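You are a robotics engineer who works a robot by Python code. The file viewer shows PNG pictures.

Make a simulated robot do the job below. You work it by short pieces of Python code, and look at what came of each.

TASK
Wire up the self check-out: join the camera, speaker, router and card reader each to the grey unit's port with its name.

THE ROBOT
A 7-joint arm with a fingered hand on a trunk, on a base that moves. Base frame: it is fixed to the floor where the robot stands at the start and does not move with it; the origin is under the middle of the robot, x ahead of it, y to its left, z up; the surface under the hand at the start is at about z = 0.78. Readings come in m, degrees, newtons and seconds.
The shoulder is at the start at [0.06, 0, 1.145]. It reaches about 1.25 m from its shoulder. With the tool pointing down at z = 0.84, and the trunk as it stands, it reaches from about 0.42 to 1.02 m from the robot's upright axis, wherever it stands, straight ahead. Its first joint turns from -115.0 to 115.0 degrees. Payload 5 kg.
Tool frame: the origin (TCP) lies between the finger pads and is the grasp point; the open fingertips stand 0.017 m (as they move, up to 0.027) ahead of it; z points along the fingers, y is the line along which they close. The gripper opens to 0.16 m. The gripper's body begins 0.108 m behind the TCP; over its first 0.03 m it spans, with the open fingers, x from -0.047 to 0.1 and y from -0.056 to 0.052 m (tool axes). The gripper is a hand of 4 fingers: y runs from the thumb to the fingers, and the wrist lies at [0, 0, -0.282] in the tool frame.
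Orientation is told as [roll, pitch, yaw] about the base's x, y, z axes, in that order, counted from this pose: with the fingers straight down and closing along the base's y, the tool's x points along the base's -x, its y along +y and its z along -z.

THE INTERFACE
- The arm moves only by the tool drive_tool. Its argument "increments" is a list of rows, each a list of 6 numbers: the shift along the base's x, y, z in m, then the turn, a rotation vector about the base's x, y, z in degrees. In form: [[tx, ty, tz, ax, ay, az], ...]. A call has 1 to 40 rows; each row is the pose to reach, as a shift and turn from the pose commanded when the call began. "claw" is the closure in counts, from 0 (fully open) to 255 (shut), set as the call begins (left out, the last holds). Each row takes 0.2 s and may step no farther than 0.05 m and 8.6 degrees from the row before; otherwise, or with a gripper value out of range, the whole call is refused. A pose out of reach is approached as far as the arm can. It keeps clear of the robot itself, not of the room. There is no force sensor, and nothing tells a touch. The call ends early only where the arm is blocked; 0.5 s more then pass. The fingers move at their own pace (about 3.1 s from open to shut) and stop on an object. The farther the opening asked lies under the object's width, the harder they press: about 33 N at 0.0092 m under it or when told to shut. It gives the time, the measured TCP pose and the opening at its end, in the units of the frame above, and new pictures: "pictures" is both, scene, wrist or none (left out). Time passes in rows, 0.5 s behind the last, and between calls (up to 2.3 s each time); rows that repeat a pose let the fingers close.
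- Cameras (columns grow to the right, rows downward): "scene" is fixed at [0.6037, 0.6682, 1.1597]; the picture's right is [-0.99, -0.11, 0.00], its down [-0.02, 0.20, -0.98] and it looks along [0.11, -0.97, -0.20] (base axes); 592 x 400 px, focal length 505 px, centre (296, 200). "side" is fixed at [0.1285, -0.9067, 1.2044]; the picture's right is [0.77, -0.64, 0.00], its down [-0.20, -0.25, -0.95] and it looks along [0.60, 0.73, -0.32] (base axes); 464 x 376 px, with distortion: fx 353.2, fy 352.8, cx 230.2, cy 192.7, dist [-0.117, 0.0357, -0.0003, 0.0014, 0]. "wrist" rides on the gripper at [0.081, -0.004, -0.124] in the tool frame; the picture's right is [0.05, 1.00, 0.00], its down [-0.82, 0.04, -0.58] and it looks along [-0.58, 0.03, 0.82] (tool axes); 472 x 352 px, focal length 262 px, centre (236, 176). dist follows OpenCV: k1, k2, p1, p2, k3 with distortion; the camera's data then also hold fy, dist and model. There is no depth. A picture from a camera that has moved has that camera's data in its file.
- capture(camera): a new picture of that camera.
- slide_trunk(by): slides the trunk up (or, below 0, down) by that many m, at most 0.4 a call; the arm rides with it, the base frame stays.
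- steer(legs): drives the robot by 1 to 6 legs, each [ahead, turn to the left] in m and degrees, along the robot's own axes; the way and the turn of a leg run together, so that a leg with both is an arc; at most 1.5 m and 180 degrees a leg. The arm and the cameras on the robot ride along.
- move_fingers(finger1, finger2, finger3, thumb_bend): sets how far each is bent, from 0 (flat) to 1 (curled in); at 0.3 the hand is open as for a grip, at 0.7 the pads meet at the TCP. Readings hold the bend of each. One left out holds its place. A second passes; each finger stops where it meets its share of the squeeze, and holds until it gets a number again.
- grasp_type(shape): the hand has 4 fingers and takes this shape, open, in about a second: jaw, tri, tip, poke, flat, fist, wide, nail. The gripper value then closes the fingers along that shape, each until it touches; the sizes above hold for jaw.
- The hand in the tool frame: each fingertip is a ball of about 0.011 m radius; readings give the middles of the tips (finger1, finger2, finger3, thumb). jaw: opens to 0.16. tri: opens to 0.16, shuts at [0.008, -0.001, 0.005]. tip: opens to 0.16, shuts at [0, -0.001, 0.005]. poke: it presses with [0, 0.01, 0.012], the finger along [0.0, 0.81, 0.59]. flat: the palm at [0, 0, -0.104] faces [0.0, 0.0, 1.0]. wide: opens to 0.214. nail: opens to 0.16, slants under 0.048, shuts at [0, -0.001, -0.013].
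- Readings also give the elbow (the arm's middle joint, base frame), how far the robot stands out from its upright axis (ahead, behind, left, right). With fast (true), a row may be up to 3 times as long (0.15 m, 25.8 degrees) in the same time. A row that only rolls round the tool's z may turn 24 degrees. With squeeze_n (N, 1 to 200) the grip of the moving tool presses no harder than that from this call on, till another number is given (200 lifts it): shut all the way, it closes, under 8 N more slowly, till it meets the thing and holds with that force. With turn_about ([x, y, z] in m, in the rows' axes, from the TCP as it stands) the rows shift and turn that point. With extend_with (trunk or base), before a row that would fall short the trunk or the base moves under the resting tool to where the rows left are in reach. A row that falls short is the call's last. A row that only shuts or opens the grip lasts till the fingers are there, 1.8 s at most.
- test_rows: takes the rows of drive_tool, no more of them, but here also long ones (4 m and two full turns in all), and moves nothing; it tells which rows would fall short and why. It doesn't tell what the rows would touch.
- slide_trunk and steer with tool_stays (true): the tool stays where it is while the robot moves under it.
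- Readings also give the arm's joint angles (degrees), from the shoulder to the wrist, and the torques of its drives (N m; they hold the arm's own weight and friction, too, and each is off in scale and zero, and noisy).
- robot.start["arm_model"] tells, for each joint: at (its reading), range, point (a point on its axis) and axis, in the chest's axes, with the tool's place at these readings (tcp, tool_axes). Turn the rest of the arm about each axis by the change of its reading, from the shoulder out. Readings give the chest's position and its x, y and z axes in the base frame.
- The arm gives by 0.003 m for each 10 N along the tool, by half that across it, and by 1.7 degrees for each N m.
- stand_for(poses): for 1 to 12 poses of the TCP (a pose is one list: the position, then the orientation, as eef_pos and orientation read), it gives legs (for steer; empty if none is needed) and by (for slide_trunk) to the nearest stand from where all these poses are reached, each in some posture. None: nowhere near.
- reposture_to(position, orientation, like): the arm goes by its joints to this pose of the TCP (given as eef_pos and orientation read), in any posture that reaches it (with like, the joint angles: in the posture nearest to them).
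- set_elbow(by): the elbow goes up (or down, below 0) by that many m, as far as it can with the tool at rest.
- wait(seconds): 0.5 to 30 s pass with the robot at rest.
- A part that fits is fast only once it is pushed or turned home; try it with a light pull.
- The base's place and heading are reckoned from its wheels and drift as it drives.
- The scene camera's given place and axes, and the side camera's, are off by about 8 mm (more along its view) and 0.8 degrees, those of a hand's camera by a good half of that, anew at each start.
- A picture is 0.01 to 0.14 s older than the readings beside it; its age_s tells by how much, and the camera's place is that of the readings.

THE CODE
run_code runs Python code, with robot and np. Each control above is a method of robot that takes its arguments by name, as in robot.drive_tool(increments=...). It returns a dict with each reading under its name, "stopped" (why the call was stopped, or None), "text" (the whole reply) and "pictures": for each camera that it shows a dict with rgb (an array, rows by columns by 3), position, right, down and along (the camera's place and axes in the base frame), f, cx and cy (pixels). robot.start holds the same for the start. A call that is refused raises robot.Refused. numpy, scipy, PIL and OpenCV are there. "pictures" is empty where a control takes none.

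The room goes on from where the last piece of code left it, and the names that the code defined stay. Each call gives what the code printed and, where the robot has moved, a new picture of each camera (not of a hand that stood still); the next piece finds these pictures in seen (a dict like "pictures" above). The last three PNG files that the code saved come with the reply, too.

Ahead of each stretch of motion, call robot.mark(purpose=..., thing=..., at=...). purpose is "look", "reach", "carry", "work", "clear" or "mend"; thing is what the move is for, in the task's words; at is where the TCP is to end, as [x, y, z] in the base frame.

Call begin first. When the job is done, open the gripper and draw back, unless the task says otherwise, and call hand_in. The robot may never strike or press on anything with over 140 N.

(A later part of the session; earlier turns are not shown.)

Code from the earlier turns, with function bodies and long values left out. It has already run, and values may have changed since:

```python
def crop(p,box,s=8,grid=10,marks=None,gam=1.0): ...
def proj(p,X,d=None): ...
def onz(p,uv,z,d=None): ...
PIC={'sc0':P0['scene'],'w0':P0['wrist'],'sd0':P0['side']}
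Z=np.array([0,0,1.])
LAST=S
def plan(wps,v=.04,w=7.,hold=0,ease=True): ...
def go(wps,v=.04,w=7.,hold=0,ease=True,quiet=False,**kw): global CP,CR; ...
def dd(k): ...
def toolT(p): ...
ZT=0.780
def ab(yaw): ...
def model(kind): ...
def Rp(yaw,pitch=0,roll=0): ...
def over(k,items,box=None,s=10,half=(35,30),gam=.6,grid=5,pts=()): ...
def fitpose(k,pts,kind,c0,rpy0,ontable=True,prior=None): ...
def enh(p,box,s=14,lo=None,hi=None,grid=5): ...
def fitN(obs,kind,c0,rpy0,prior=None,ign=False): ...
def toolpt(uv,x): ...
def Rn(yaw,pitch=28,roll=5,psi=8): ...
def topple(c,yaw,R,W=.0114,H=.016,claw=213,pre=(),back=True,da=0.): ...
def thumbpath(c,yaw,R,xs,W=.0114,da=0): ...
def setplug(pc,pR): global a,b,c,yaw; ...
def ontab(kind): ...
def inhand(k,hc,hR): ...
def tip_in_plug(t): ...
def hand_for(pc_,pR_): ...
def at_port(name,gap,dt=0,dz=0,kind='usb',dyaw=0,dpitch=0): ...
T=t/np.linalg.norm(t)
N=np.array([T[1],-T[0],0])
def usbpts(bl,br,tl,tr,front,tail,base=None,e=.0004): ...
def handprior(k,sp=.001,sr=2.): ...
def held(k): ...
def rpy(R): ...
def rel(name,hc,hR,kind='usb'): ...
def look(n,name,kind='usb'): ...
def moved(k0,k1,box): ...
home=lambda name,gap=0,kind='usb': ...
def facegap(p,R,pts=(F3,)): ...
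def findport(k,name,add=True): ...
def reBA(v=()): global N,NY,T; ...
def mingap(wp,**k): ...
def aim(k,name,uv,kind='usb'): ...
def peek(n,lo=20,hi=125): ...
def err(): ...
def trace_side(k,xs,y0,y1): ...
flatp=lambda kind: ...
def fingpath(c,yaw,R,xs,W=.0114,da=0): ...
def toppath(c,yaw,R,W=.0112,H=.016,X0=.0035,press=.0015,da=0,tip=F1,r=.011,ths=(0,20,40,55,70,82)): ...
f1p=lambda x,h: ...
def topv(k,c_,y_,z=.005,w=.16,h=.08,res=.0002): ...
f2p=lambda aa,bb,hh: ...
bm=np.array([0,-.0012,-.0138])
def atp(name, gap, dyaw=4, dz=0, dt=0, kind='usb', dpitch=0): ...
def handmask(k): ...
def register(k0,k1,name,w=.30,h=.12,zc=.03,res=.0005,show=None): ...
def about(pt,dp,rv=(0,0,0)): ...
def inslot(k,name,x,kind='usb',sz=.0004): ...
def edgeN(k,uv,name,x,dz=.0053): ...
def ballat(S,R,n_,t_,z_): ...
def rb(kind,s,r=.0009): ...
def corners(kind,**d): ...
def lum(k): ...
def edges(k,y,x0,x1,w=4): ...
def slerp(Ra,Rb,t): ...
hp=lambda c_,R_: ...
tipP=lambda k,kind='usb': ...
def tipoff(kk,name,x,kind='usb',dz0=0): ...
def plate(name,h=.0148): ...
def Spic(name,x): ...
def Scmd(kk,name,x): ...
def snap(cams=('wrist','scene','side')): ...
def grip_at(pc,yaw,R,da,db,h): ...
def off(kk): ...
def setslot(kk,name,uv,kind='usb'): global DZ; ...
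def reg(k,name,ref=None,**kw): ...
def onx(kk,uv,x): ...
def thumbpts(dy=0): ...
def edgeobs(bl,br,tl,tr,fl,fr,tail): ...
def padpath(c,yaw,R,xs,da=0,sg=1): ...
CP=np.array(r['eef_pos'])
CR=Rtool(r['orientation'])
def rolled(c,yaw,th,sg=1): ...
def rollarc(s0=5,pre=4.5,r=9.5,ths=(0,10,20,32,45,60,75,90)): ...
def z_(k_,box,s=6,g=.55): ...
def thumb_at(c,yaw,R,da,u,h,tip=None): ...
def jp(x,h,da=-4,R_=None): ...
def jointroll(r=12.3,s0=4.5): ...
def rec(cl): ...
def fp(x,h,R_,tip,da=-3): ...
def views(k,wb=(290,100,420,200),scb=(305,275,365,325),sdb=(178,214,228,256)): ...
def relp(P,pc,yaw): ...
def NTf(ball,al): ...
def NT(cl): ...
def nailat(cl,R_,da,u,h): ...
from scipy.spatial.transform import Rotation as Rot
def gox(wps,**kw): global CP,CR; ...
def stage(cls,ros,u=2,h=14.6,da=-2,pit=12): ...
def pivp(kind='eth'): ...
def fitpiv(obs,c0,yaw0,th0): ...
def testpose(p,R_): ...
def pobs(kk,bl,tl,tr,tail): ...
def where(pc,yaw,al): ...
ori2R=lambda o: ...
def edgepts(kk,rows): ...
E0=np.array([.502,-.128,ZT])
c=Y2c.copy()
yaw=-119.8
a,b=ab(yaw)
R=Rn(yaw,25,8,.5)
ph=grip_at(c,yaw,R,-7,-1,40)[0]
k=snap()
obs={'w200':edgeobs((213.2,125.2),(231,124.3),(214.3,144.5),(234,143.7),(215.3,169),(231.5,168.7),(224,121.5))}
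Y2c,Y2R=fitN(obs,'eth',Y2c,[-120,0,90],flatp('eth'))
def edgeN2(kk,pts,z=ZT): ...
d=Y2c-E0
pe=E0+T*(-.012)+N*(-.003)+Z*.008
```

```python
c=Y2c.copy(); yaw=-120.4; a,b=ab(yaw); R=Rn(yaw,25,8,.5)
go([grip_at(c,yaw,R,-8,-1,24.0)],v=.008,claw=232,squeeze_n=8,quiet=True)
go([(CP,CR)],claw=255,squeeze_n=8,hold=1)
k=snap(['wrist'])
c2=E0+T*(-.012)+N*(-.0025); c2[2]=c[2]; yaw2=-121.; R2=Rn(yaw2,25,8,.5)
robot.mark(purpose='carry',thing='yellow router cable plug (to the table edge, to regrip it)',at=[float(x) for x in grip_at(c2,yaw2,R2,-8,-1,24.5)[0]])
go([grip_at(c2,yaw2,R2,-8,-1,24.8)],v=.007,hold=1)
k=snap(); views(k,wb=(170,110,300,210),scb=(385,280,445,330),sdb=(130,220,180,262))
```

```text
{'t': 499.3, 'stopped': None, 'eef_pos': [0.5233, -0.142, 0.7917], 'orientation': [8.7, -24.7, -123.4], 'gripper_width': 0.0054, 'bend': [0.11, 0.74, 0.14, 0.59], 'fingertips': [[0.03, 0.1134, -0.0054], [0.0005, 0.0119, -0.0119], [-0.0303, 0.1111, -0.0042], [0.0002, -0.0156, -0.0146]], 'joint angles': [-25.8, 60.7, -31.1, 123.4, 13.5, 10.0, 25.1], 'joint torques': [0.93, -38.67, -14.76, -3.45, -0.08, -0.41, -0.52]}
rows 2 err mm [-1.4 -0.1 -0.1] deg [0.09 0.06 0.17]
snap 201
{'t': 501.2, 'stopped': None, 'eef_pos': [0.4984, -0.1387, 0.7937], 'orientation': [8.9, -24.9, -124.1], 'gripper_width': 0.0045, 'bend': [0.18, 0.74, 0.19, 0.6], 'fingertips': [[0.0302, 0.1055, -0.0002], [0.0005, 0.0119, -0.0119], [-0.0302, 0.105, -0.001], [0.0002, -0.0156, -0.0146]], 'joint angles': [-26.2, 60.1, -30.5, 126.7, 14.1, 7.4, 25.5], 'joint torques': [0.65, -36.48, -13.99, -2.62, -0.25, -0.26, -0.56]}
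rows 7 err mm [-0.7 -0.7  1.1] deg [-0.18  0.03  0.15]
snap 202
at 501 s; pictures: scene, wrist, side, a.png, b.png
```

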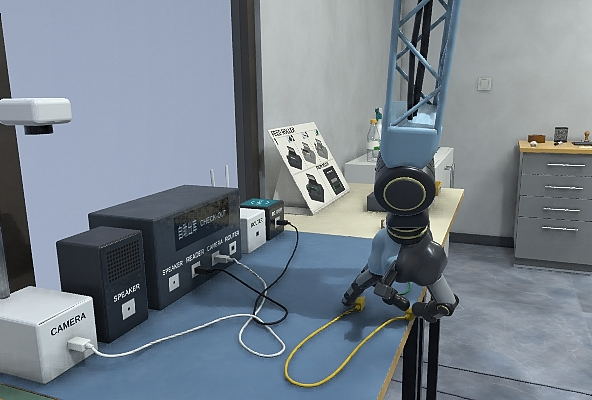

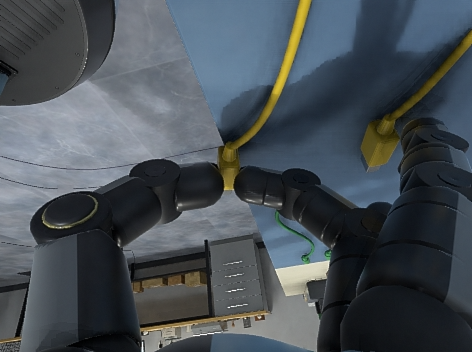

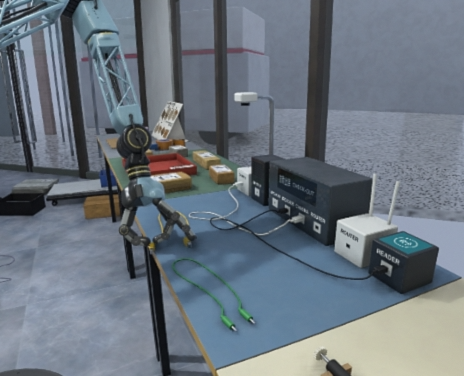

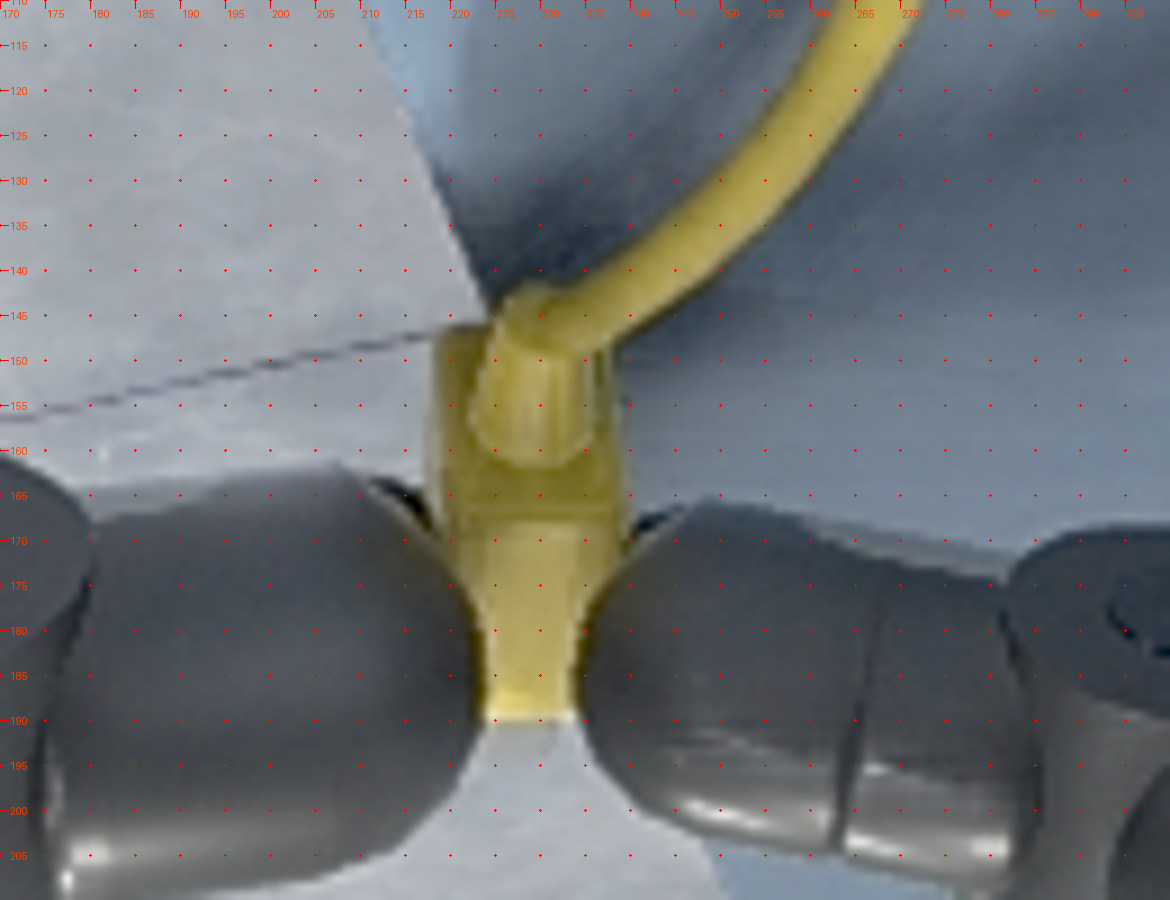

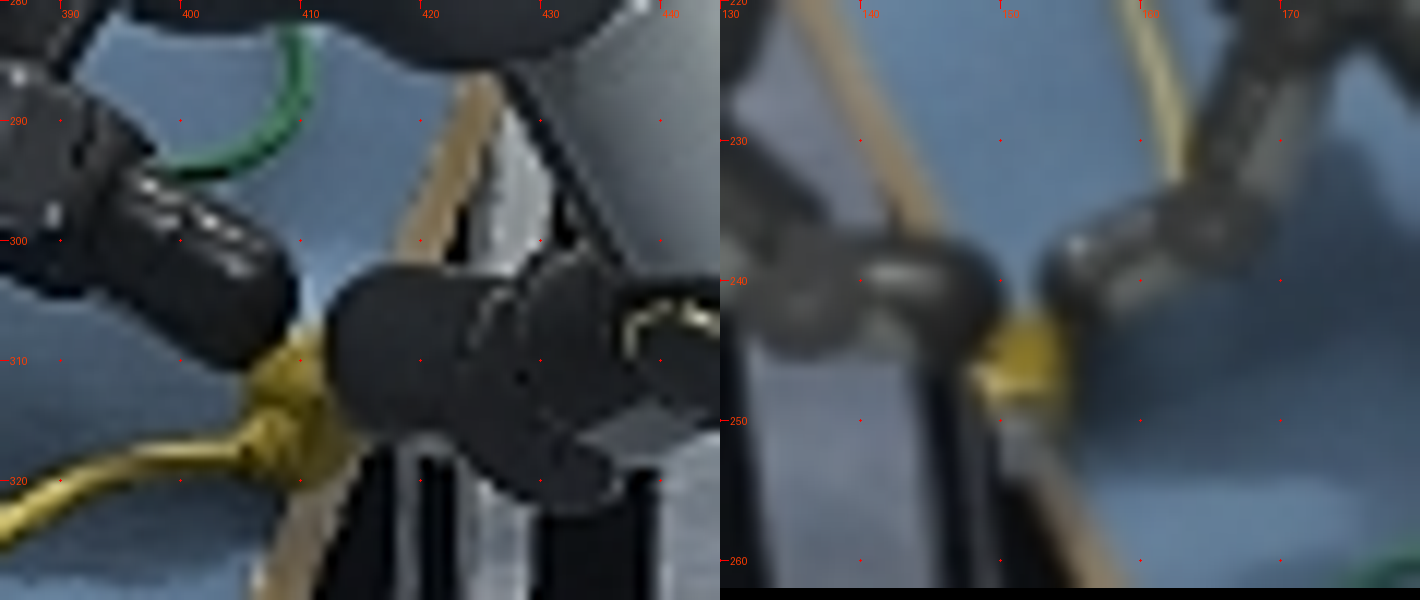

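```python
go([(CP-N*.0038-Z*.001,CR)],v=.004,quiet=True)
robot.mark(purpose='clear',thing='yellow router cable plug',at=[float(x) for x in CP+Z*.012])
go([(CP,CR)],claw=215,hold=0,quiet=True)
go([(CP+Z*.012-N*.003,CR)],v=.006,claw=200,hold=1)
k=snap(); views(k,wb=(170,90,300,200),scb=(385,280,445,330),sdb=(130,220,180,262))
```

```text
{'t': 505.2, 'stopped': None, 'eef_pos': [0.492, -0.1372, 0.8031], 'orientation': [8.9, -24.9, -124.1], 'gripper_width': 0.0325, 'bend': [0.02, 0.66, 0.02, 0.51], 'fingertips': [[0.0312, 0.1226, -0.0128], [0.0006, 0.0277, -0.0118], [-0.0293, 0.1236, -0.0151], [-0.0001, -0.03, -0.0139]], 'joint angles': [-26.8, 58.9, -30.9, 128.1, 13.9, 7.4, 25.4], 'joint torques': [0.38, -35.97, -14.71, -2.18, -0.15, -0.22, -0.45]}
rows 5 err mm [-0.6 -1.1 -0.5] deg [-0.18  0.03  0.15]
snap 203
at 505 s; pictures: scene, wrist, side, a.png, b.png
```

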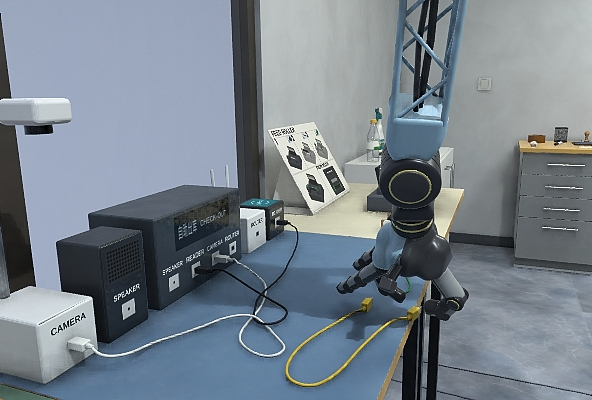

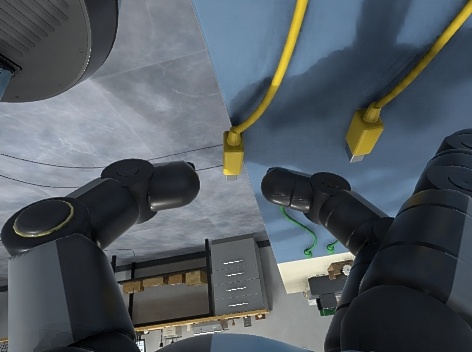

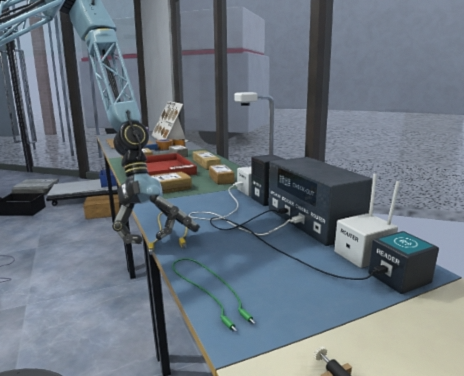

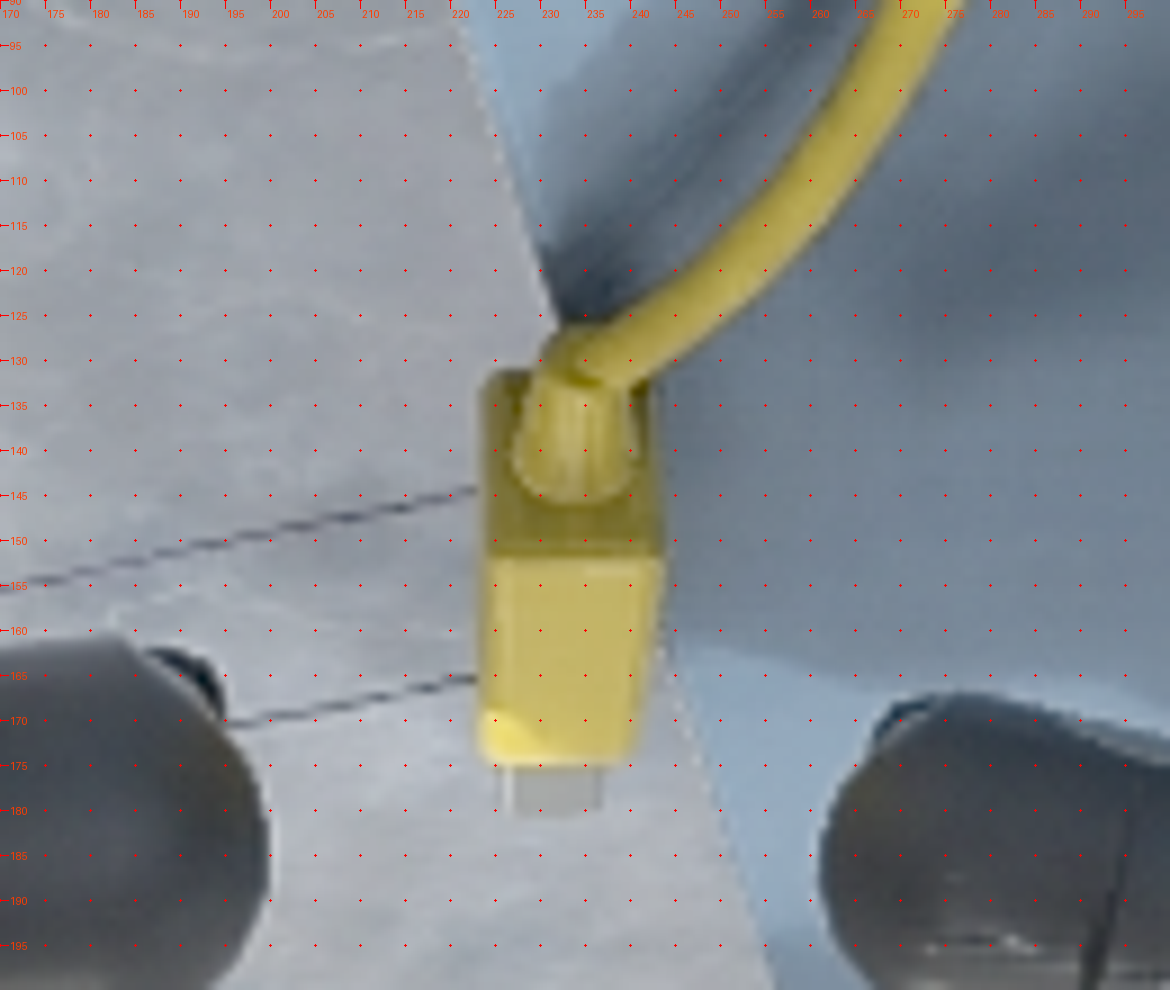

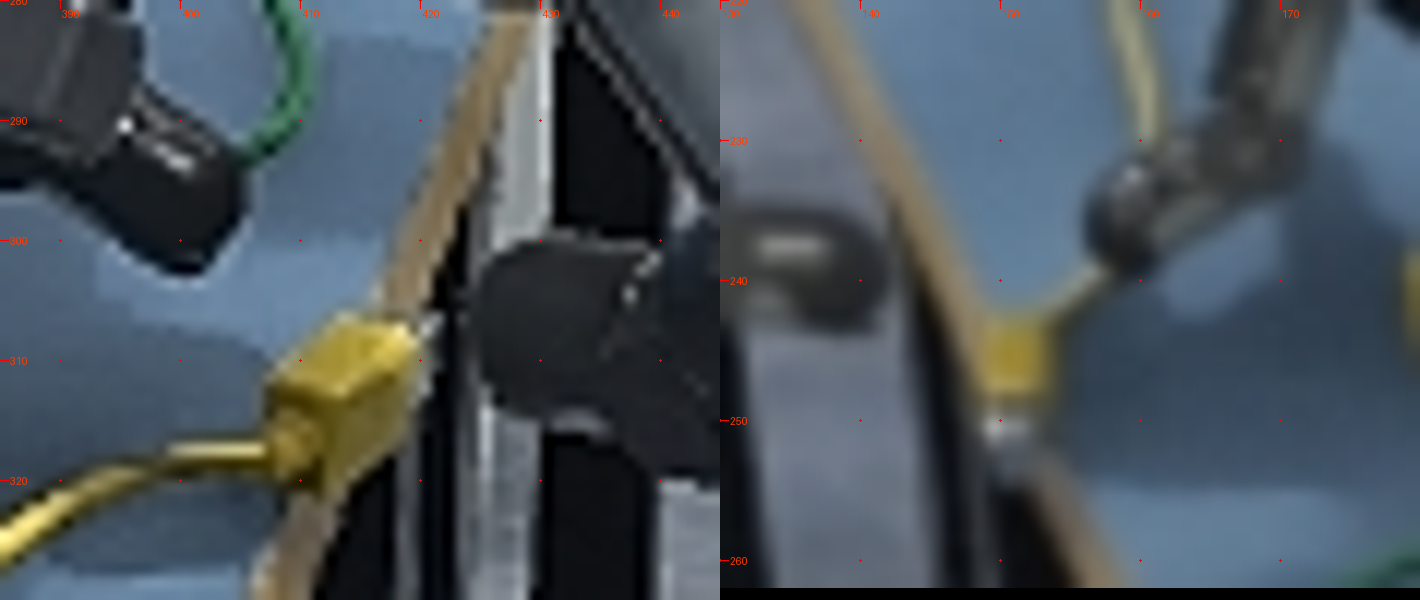

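```python
obs={'w203':edgeobs((223.3,131.2),(242,131),(224,151.8),(244,151.6),(223.4,175),(240,175),(234.3,129))}
Y2c,Y2R=fitN(obs,'eth',c2,[-122,0,90])
Y2c2,Y2R2=fitN(obs,'eth',c2,[-122,0,90],flatp('eth'))
d=edgeN2('w203',[(221,90),(226.5,109),(232,126),(244.5,165),(256,199.5)])
for cc in (Y2c,Y2c2): d=cc-E0; print('y2',d@T*1000,d@N*1000)
yaw=-123.; a,b=ab(yaw); c=Y2c2.copy()
def around(c,yaw,ro,rad,da=-12.5,db=-2,pit=25):
    R_=Rn(yaw,pit,ro,.5); F=Rot.from_euler('z',yaw,degrees=True).as_matrix()@Rot.from_euler('x',ro-8,degrees=True).as_matrix()
    return (c+F@np.array([da,db,rad])*.001-R_@bm,R_)
wps=[around(c,yaw,ro,rad) for ro,rad in [(22,34),(40,36),(60,36),(80,34),(97,30)]]
rows=plan(wps,.02,7,0,True); print(len(rows)); print(robot.test_rows(increments=rows)['text'])
```

```text
[   0.4958   -0.1374    0.7889 -121.2592   -0.8799   93.7246] sd [0.6 1.4 1.  0.6 0.8 0.9] [-0.  -1.   0.1 -0.6  0.3 -0.7 -0.2 -0.5  0.7  0.7 -0.7  0.3 -0.1  1.8]
[   0.4955   -0.1379    0.7884 -121.683    -0.7702   92.271 ] sd [0.2 0.4 0.3 0.5 0.6 0.7] [-0.6 -0.6 -0.8 -0.8  1.  -0.4  0.3 -0.9  0.7  0.7 -0.9 -0.3  0.   2.   0.2  0.7 -2. ]
T [  33.   19.    5.  -41. -106.] N [1.4 1.  0.9 0.6 0.5]
y2 -10.765836342567908 -3.301783775566603
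y2 -11.30973461006348 -3.4869660150105353
15
every row is in reach
fingertips at the last pose, as now bent (base frame): [[0.49, -0.088, 0.912], [0.474, -0.111, 0.816], [0.438, -0.119, 0.909], [0.479, -0.113, 0.758]]
at 505 s; pictures: scene, wrist, side
```

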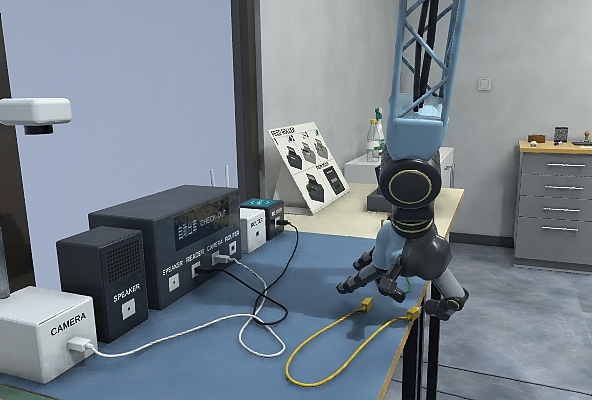

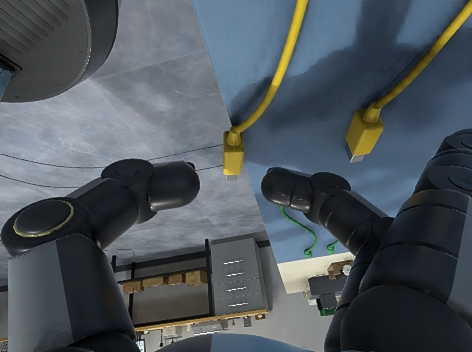

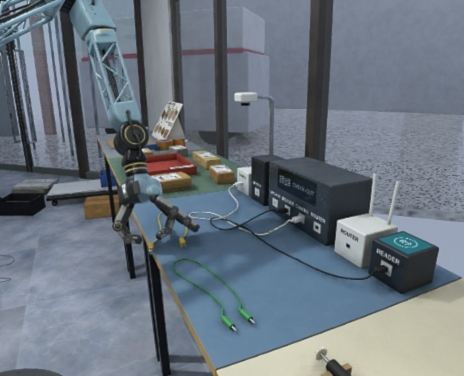

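```python
yaw=-121.5; a,b=ab(yaw)
wps=[around(c,yaw,ro,rad) for ro,rad in [(22,34),(40,36),(60,36),(80,34),(99,30)]]
robot.mark(purpose='reach',thing='yellow router cable plug',at=[float(x) for x in around(c,yaw,99,14)[0]])
go(wps,v=.02,w=6.5,hold=1,claw=212)
k=snap(); views(k,wb=(170,90,300,200),scb=(385,280,445,340),sdb=(125,220,175,262))
```

```text
{'t': 509.8, 'stopped': None, 'eef_pos': [0.4835, -0.1229, 0.7893], 'orientation': [98.0, 3.8, -146.0], 'gripper_width': 0.0275, 'bend': [0.02, 0.68, 0.02, 0.53], 'fingertips': [[0.0295, 0.125, -0.015], [0.0003, 0.0249, -0.0115], [-0.0293, 0.1236, -0.0151], [-0.0005, -0.0273, -0.0135]], 'joint angles': [-50.9, 98.6, -17.3, 117.4, 101.7, -71.6, 33.9], 'joint torques': [-0.63, -34.08, -13.84, 6.11, 0.91, -2.27, -0.48]}
rows 17 err mm [-0.4 -0.   0.2] deg [ 0.14  0.09 -0.26]
snap 204
at 510 s; pictures: scene, wrist, side, a.png, b.png
```

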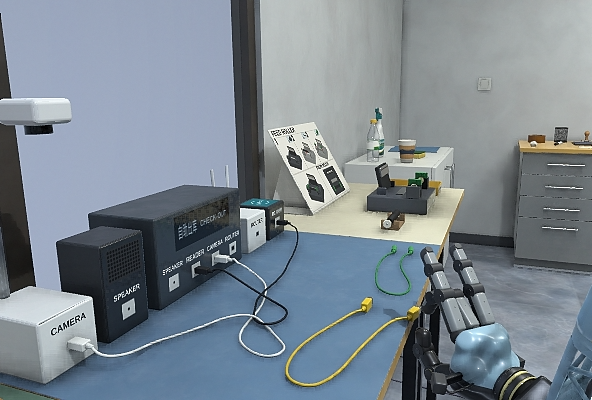

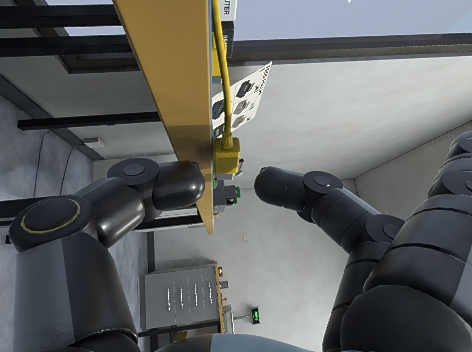

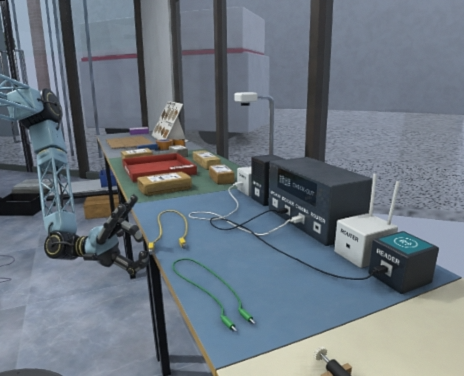

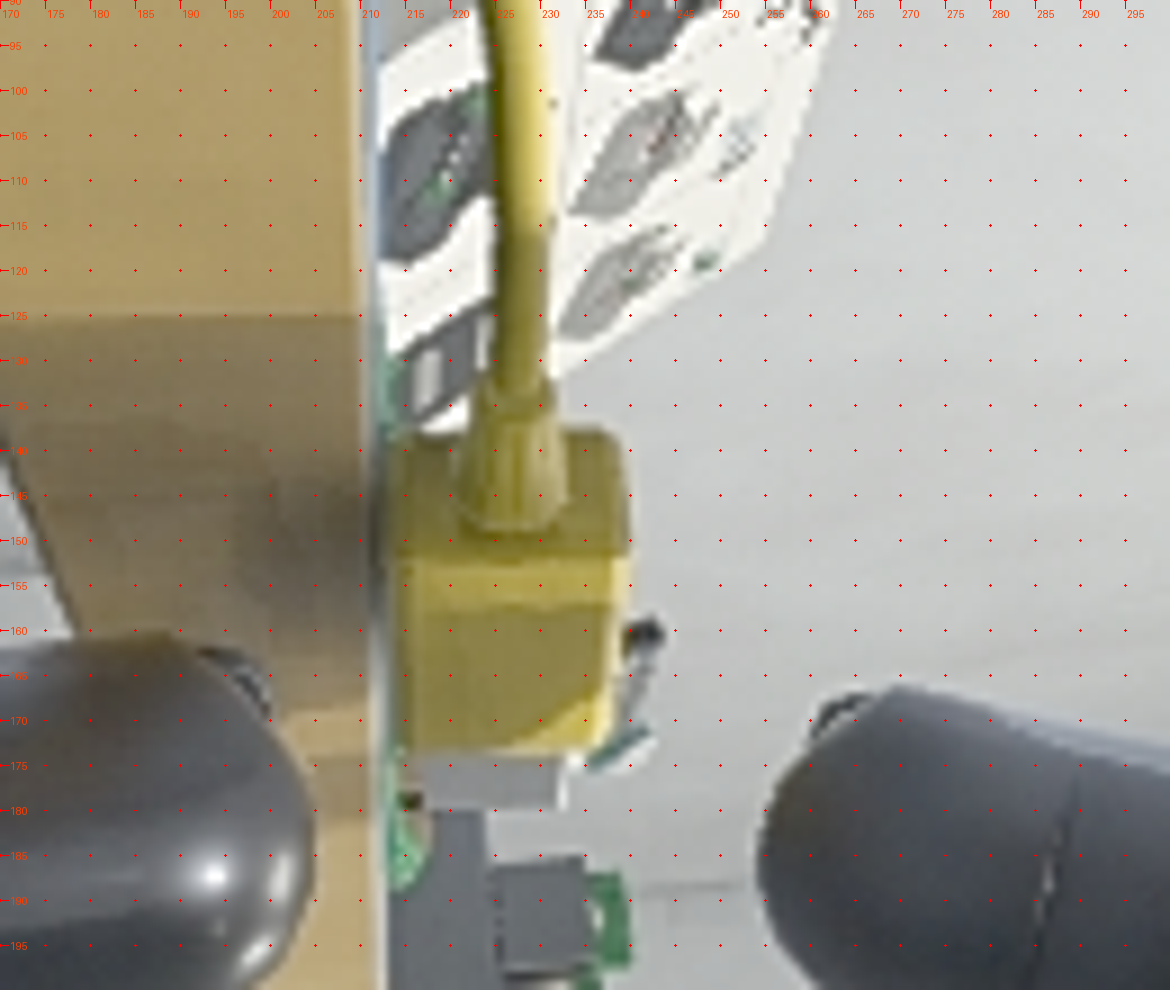

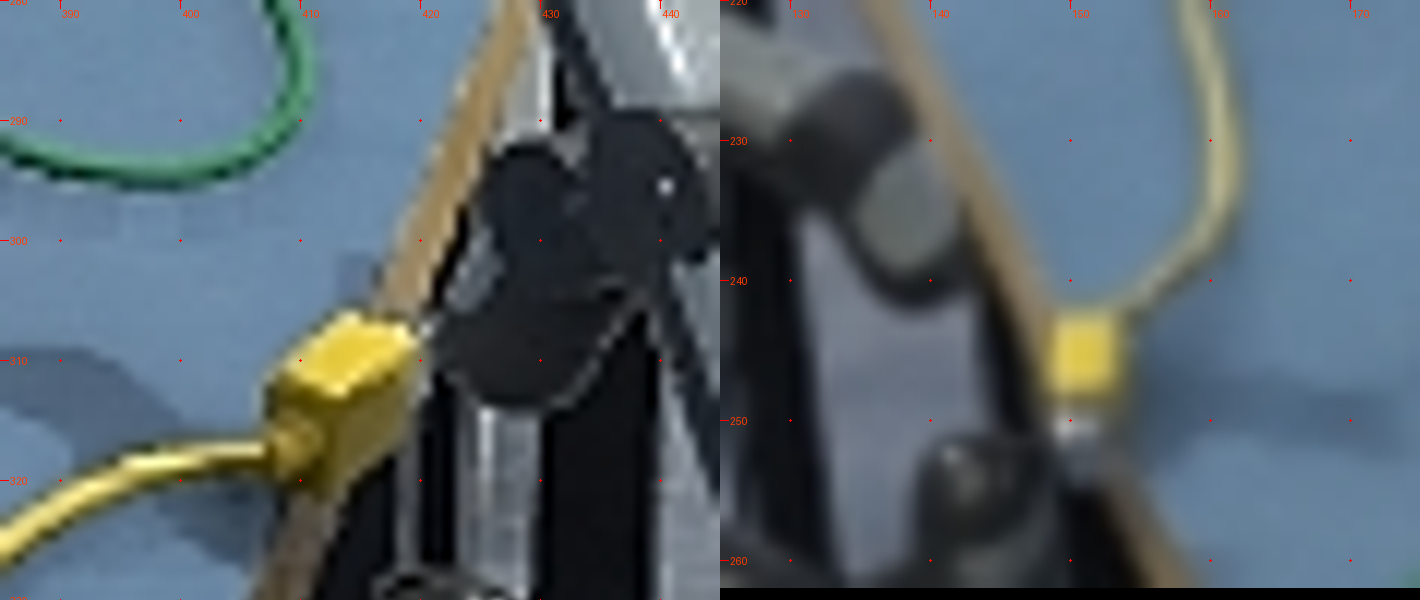

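```python
o4=usbpts((213.2,138.3),(238.3,137.5),(213.7,152),(240.3,151.6),(226,173.7),(227.5,134.3))
f1=fitN({'w204':o4},'eth',c,[-121.5,0,92])
f2=fitN({'w204':o4,'w203':obs['w203']},'eth',c,[-121.5,0,92])
print(dd('w204'))
for f_ in (f1,f2):
    Rt,pt=toolT(PIC['w204']); bmw=pt+Rt@bm
    print('ball mid in plug frame',(f_[1].T@(bmw-f_[0])*1000).round(1),'rel R',Rot.from_matrix(f_[1].T@Rt@Rn(0,0,0,0).T).as_euler('yxz',degrees=True).round(1))
```

```text
Traceback (most recent call last):
  File "code298", line 2, in <module>
    f1=fitN({'w204':o4},'eth',c,[-121.5,0,92])
  File "code36", line 13, in fitN
    s=least_squares(f,np.r_[c0,rpy0],x_scale=[.001]*3+[1]*3)
  File "code36", line 12, in f
    return np.array(r)
           ~~~~~~~~^^^
ValueError: setting an array element with a sequence. The requested array has an inhomogeneous shape after 1 dimensions. The detected shape was (11,) + inhomogeneous part.
at 510 s; pictures: none, as the robot has not moved
```

```python
o4=usbpts((213.2,138.3),(238.3,137.5),(213.7,152),(240.3,151.6),173.7,(227.5,134.3))
f1=fitN({'w204':o4},'eth',c,[-121.5,0,92])
f2=fitN({'w204':o4,'w203':obs['w203']},'eth',c,[-121.5,0,92])
print(dd('w204'))
for f_ in (f1,f2):
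    Rt,pt=toolT(PIC['w204']); bmw=pt+Rt@bm
    print('ball mid in plug frame',(f_[1].T@(bmw-f_[0])*1000).round(1),'rel R',Rot.from_matrix(f_[1].T@Rt@Rn(0,0,0,0).T).as_euler('yxz',degrees=True).round(1))
```

```text
[   0.4933   -0.1383    0.789  -121.5137    2.6407   92.2231] sd [0.2 2.3 0.5 1.  1.6 1.2] [-0.5 -0.5  0.4  0.3  0.3 -0.2  0.  -0.6  0.2 -0.2  0.8]
[   0.4946   -0.1382    0.7886 -120.7368    1.2717   92.5027] sd [0.1 0.2 0.2 0.5 0.6 0.7] [-3.4 -4.  -2.2 -3.7 -2.8 -3.5 -2.9 -4.4 -3.9 -3.9 -2.7 -3.2  2.1 -3.3  1.7 -2.   3.7 -2.8  2.9 -0.8  1.4 -2.5  0.3 -3.3  6.5]
[ 0.0044 -0.0024 -0.01    0.0099  0.0018 -0.0004]
ball mid in plug frame [-11.9  -1.2  28.9] rel R [-24.8   6.6   2.4]
ball mid in plug frame [-11.6  -0.2  29.8] rel R [-25.7   6.3   1.2]
at 510 s; pictures: none, as the robot has not moved
```

```python
pR=f1[1]
go([(CP+pR@np.array([-.0008,-.0006,-.0152]),CR)],v=.005,claw=228,hold=1)
k=snap(); views(k,wb=(170,110,300,210),scb=(385,280,445,340),sdb=(125,220,175,262)); print(LAST['fingertips'],LAST['joint torques'])
```

```text
{'t': 511.2, 'stopped': None, 'eef_pos': [0.4947, -0.1308, 0.7875], 'orientation': [97.7, 3.6, -146.1], 'gripper_width': 0.0174, 'bend': [0.01, 0.71, 0.01, 0.56], 'fingertips': [[0.0295, 0.125, -0.015], [-0.0004, 0.0188, -0.0122], [-0.0299, 0.1248, -0.015], [0.0, -0.0205, -0.0142]], 'joint angles': [-50.1, 98.7, -18.3, 116.8, 100.4, -71.0, 33.3], 'joint torques': [0.68, -36.44, -17.35, 5.89, 0.4, -3.23, -0.4]}
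rows 6 err mm [-2.6 -0.7 -1.6] deg [ 0.28  0.42 -0.34]
snap 205
[[0.0295, 0.125, -0.015], [-0.0004, 0.0188, -0.0122], [-0.0299, 0.1248, -0.015], [0.0, -0.0205, -0.0142]] [0.68, -36.44, -17.35, 5.89, 0.4, -3.23, -0.4]
at 511 s; pictures: scene, wrist, side, a.png, b.png
```

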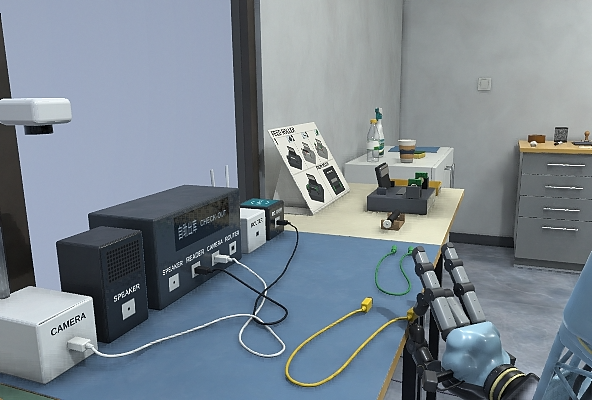

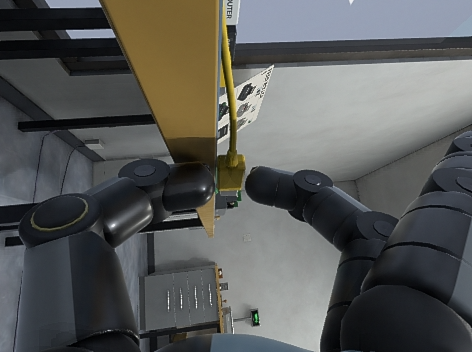

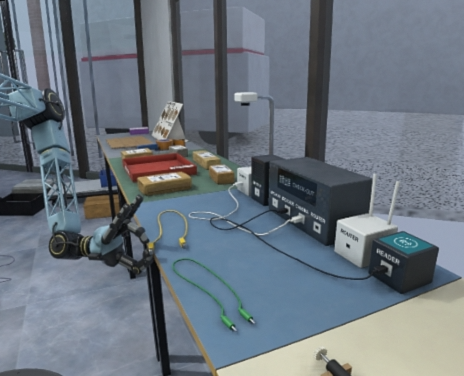

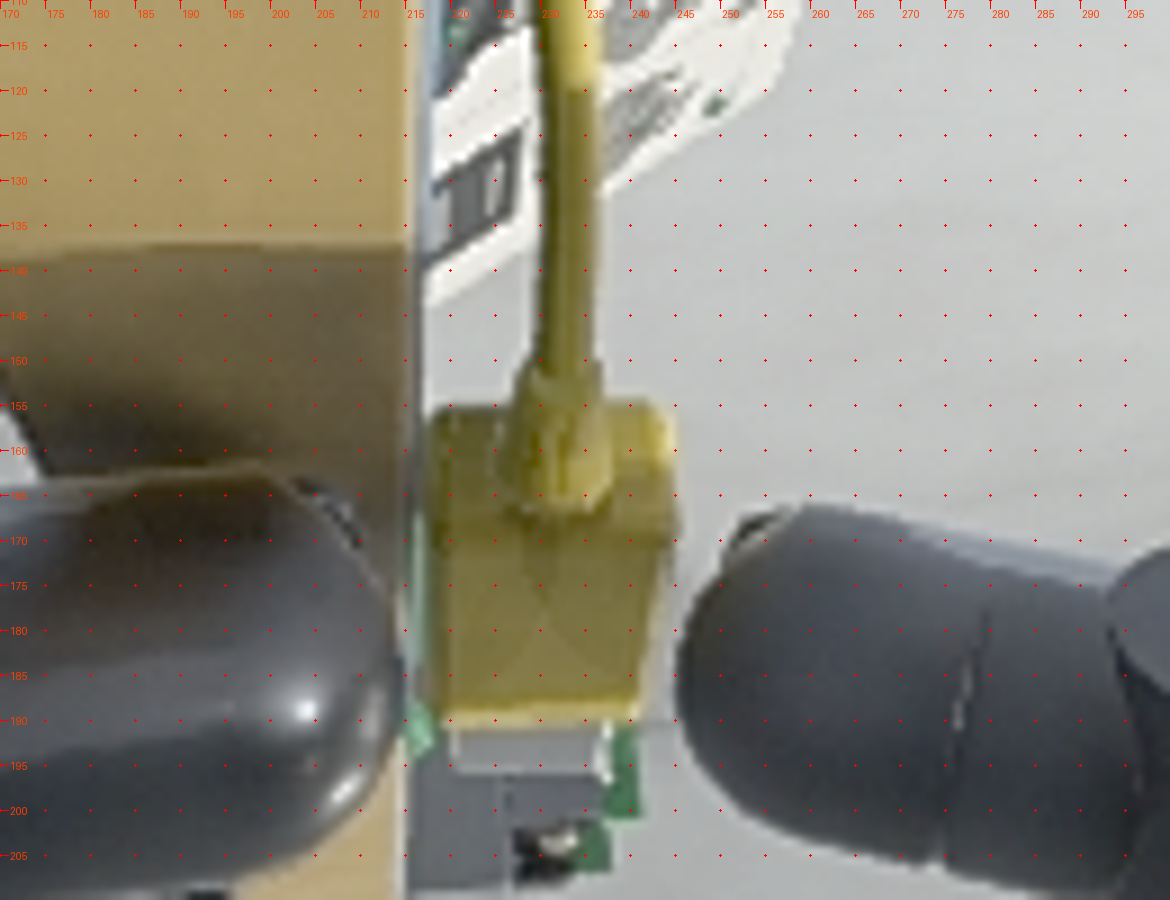

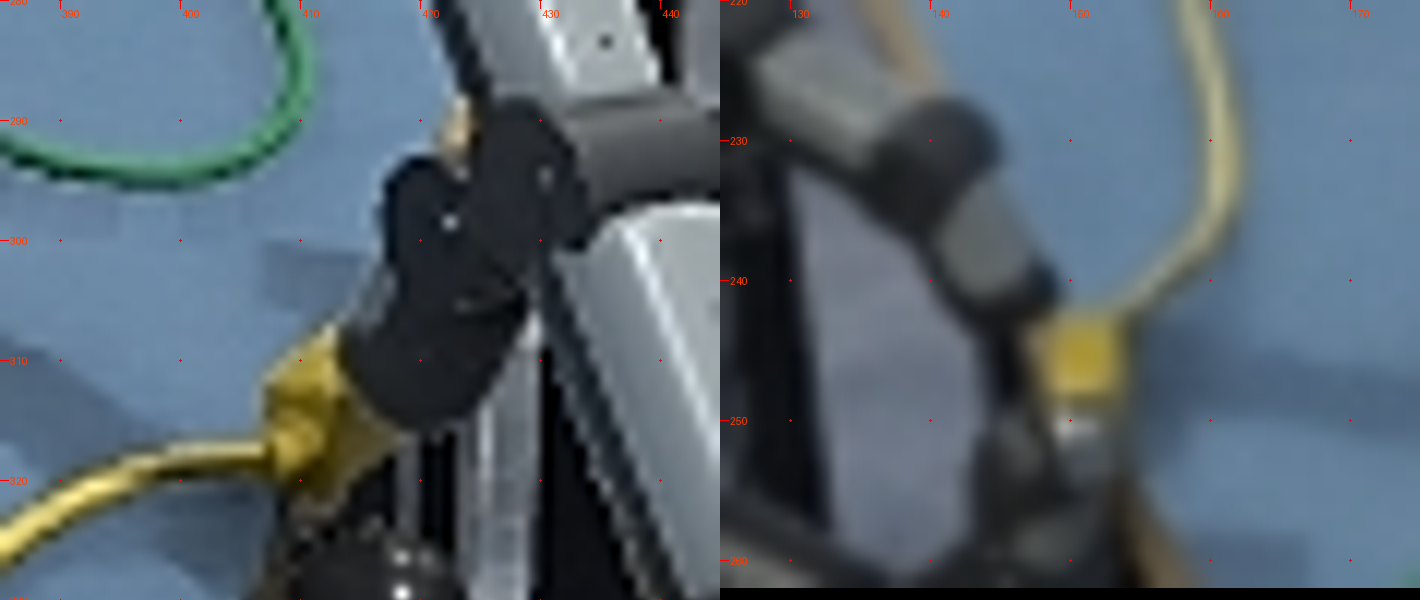

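```python
o5=usbpts((217.8,155.3),(243.7,154.5),(217.7,170),(245.3,169.5),190.7,(232,152.5))
f1=fitN({'w205':o5},'eth',c,[-121.5,0,92])
f2=fitN({'w205':o5,'w204':o4},'eth',c,[-121.5,0,92])
for f_ in (f1,f2):
    Rt,pt=toolT(PIC['w205']); bmw=pt+Rt@bm
    print('ball mid in plug frame',(f_[1].T@(bmw-f_[0])*1000).round(1),'rel R',Rot.from_matrix(f_[1].T@Rt@Rn(0,0,0,0).T).as_euler('yxz',degrees=True).round(1))
# where the proven grip would put the plug in the picture at this pitch
Rg=Rn(0,25,8,.5); hc=np.array([-.0128,-.002,.0139])-Rg@bm
Rt,pt=toolT(PIC['w205']); pRg=Rt@Rg.T; pcg=pt-pRg@hc
for key in usbpts((1,1),(1,1),(1,1),(1,1),1,(1,1)): print(key,np.round(np.ravel(proj(PIC['w205'],pcg+pRg@np.array(key[1:]),dd('w205')))[:2],1))
```

```text
[   0.4935   -0.1386    0.7909 -122.401     0.5875   93.8942] sd [0.2 2.2 0.5 1.  1.6 1.2] [-0.6 -0.2  0.4  0.5  0.4 -0.2  0.1 -0.3 -0.  -0.3  0.2]
[   0.4934   -0.1398    0.7902 -122.2992    1.5668   93.1363] sd [0.1 1.4 0.3 0.7 1.1 0.9] [-2.8  0.5 -2.2  1.3 -1.3  0.4 -2.1  0.2  0.2 -2.1  1.1  2.3 -0.8  2.7 -0.   2.6 -1.3  1.9 -1.5 -0.3  1.6  0. ]
ball mid in plug frame [-12.6  -2.6  16.6] rel R [-23.8   4.6   0.3]
ball mid in plug frame [-13.8  -2.2  17.2] rel R [-23.9   5.4   1.3]
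('p', -0.0131, -0.008, -0.0052) [214.7 159.3]
('p', -0.0131, 0.008, -0.0052) [241.3 157.5]
('p', -0.0135, -0.008, 0.0056) [216.2 174.5]
('p', -0.0135, 0.008, 0.0056) [243.8 172.5]
('p', 0.0131, 0, 0.0052) [228.4 193.5]
('p', -0.0225, 0, 0) [229.6 156.6]
at 511 s; pictures: none, as the robot has not moved
```

```python
tn=CP+CR@np.array([0,-.0125,-.0015])
Q=Rot.from_rotvec(a*np.radians(-6)).as_matrix()
go([(tn+Q@(CP-tn)+Z*.001,Q@CR)],v=.005,w=3,hold=1)
k=snap(); views(k,wb=(170,110,300,210),scb=(385,280,445,340),sdb=(125,220,175,262)); print(LAST['fingertips'],LAST['joint torques'])
```

```text
{'t': 511.9, 'stopped': None, 'eef_pos': [0.4957, -0.1308, 0.7896], 'orientation': [92.5, 1.3, -146.2], 'gripper_width': 0.0165, 'bend': [0.01, 0.71, 0.01, 0.57], 'fingertips': [[0.0295, 0.125, -0.015], [-0.0004, 0.0188, -0.0122], [-0.0299, 0.1248, -0.015], [0.0, -0.0205, -0.0142]], 'joint angles': [-50.2, 95.7, -18.8, 120.4, 96.1, -66.5, 33.0], 'joint torques': [1.02, -34.28, -16.08, 4.71, 0.58, -2.92, -0.44]}
rows 3 err mm [-2.7  0.  -0.5] deg [ 0.16  0.12 -0.22]
snap 206
[[0.0295, 0.125, -0.015], [-0.0004, 0.0188, -0.0122], [-0.0299, 0.1248, -0.015], [0.0, -0.0205, -0.0142]] [1.02, -34.28, -16.08, 4.71, 0.58, -2.92, -0.44]
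at 512 s; pictures: scene, wrist, side, a.png, b.png
```

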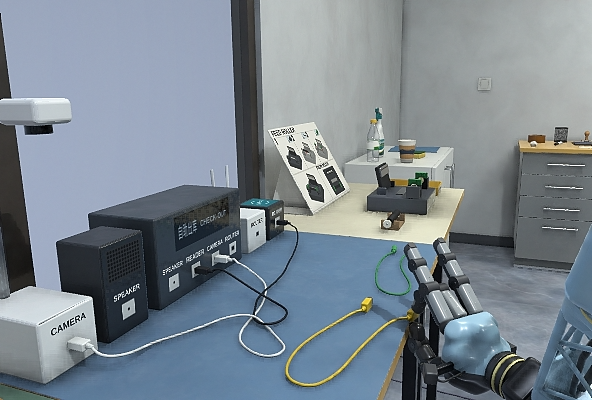

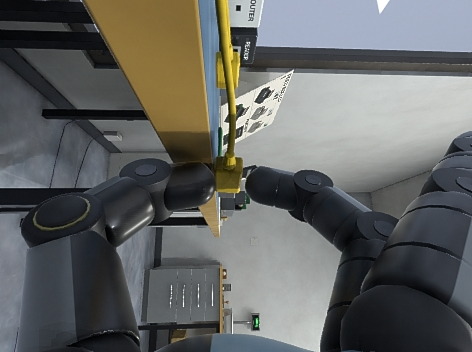

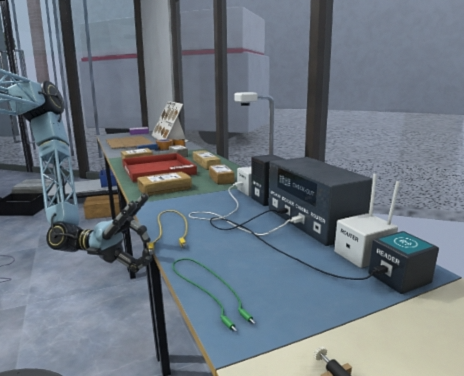

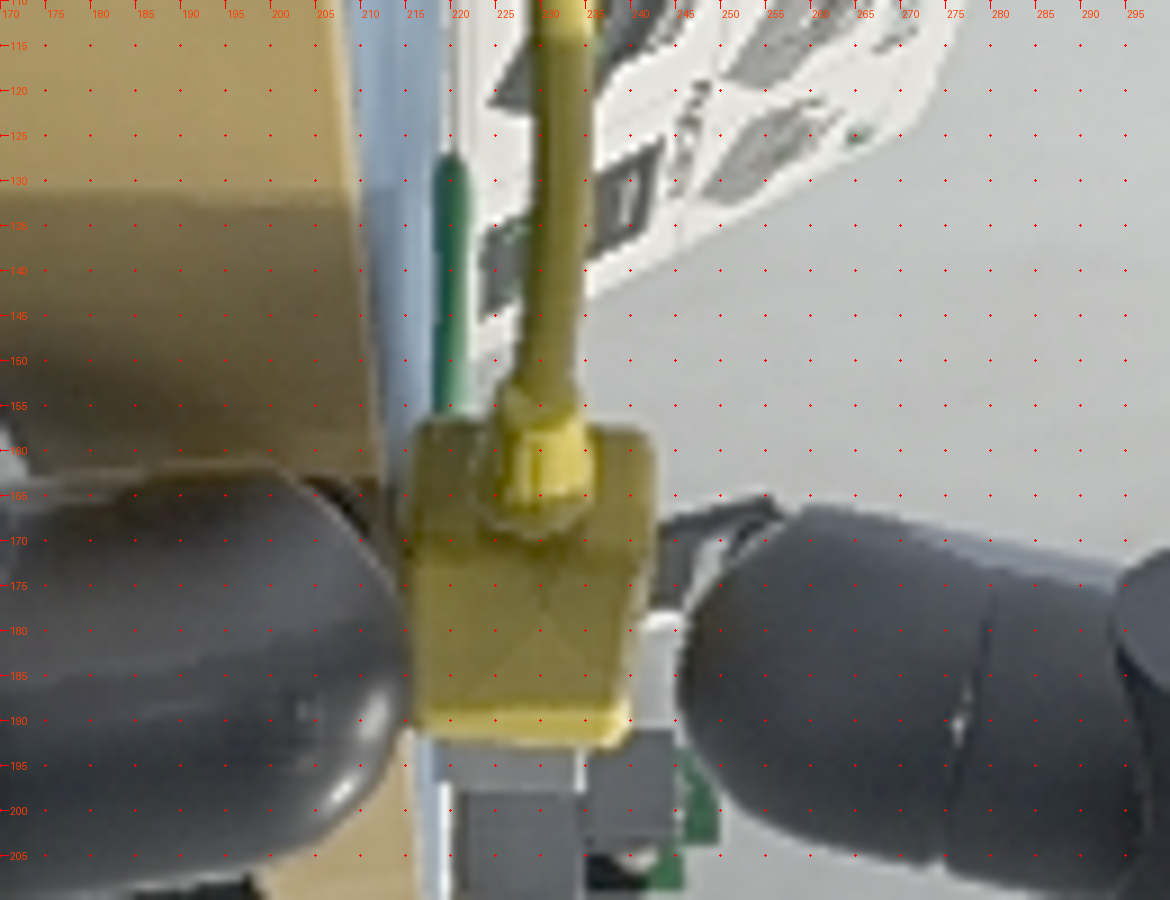

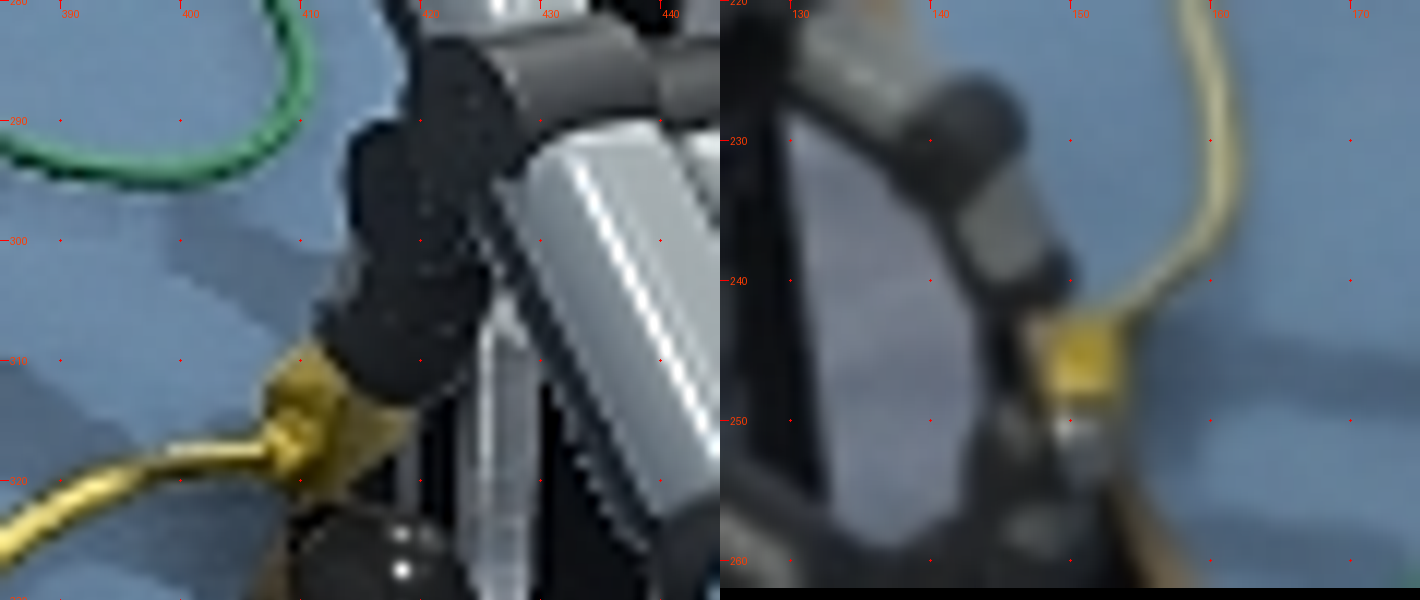

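```python
go([(CP-b*.0008,CR)],claw=255,squeeze_n=12,hold=3)
k=snap(['wrist']); print(LAST['fingertips'])
crop(PIC['w%d'%k],(170,110,300,210),s=9,grid=5,gam=.6).save('a.png')
```

```text
{'t': 513.9, 'stopped': None, 'eef_pos': [0.4956, -0.1299, 0.7912], 'orientation': [92.6, 1.3, -146.2], 'gripper_width': 0.0086, 'bend': [0.17, 0.73, 0.26, 0.58], 'fingertips': [[0.0303, 0.105, 0.0016], [-0.0001, 0.0151, -0.0113], [-0.0303, 0.0959, 0.0047], [0.0003, -0.0176, -0.0138]], 'joint angles': [-50.2, 95.7, -18.8, 120.4, 96.2, -66.6, 33.0], 'joint torques': [-0.04, -34.13, -14.59, 5.49, 0.49, -2.68, -0.51]}
rows 4 err mm [-2.2  0.5  1.1] deg [ 0.07  0.07 -0.22]
snap 207
[[0.0303, 0.105, 0.0016], [-0.0001, 0.0151, -0.0113], [-0.0303, 0.0959, 0.0047], [0.0003, -0.0176, -0.0138]]
at 514 s; pictures: scene, wrist, side, a.png
```

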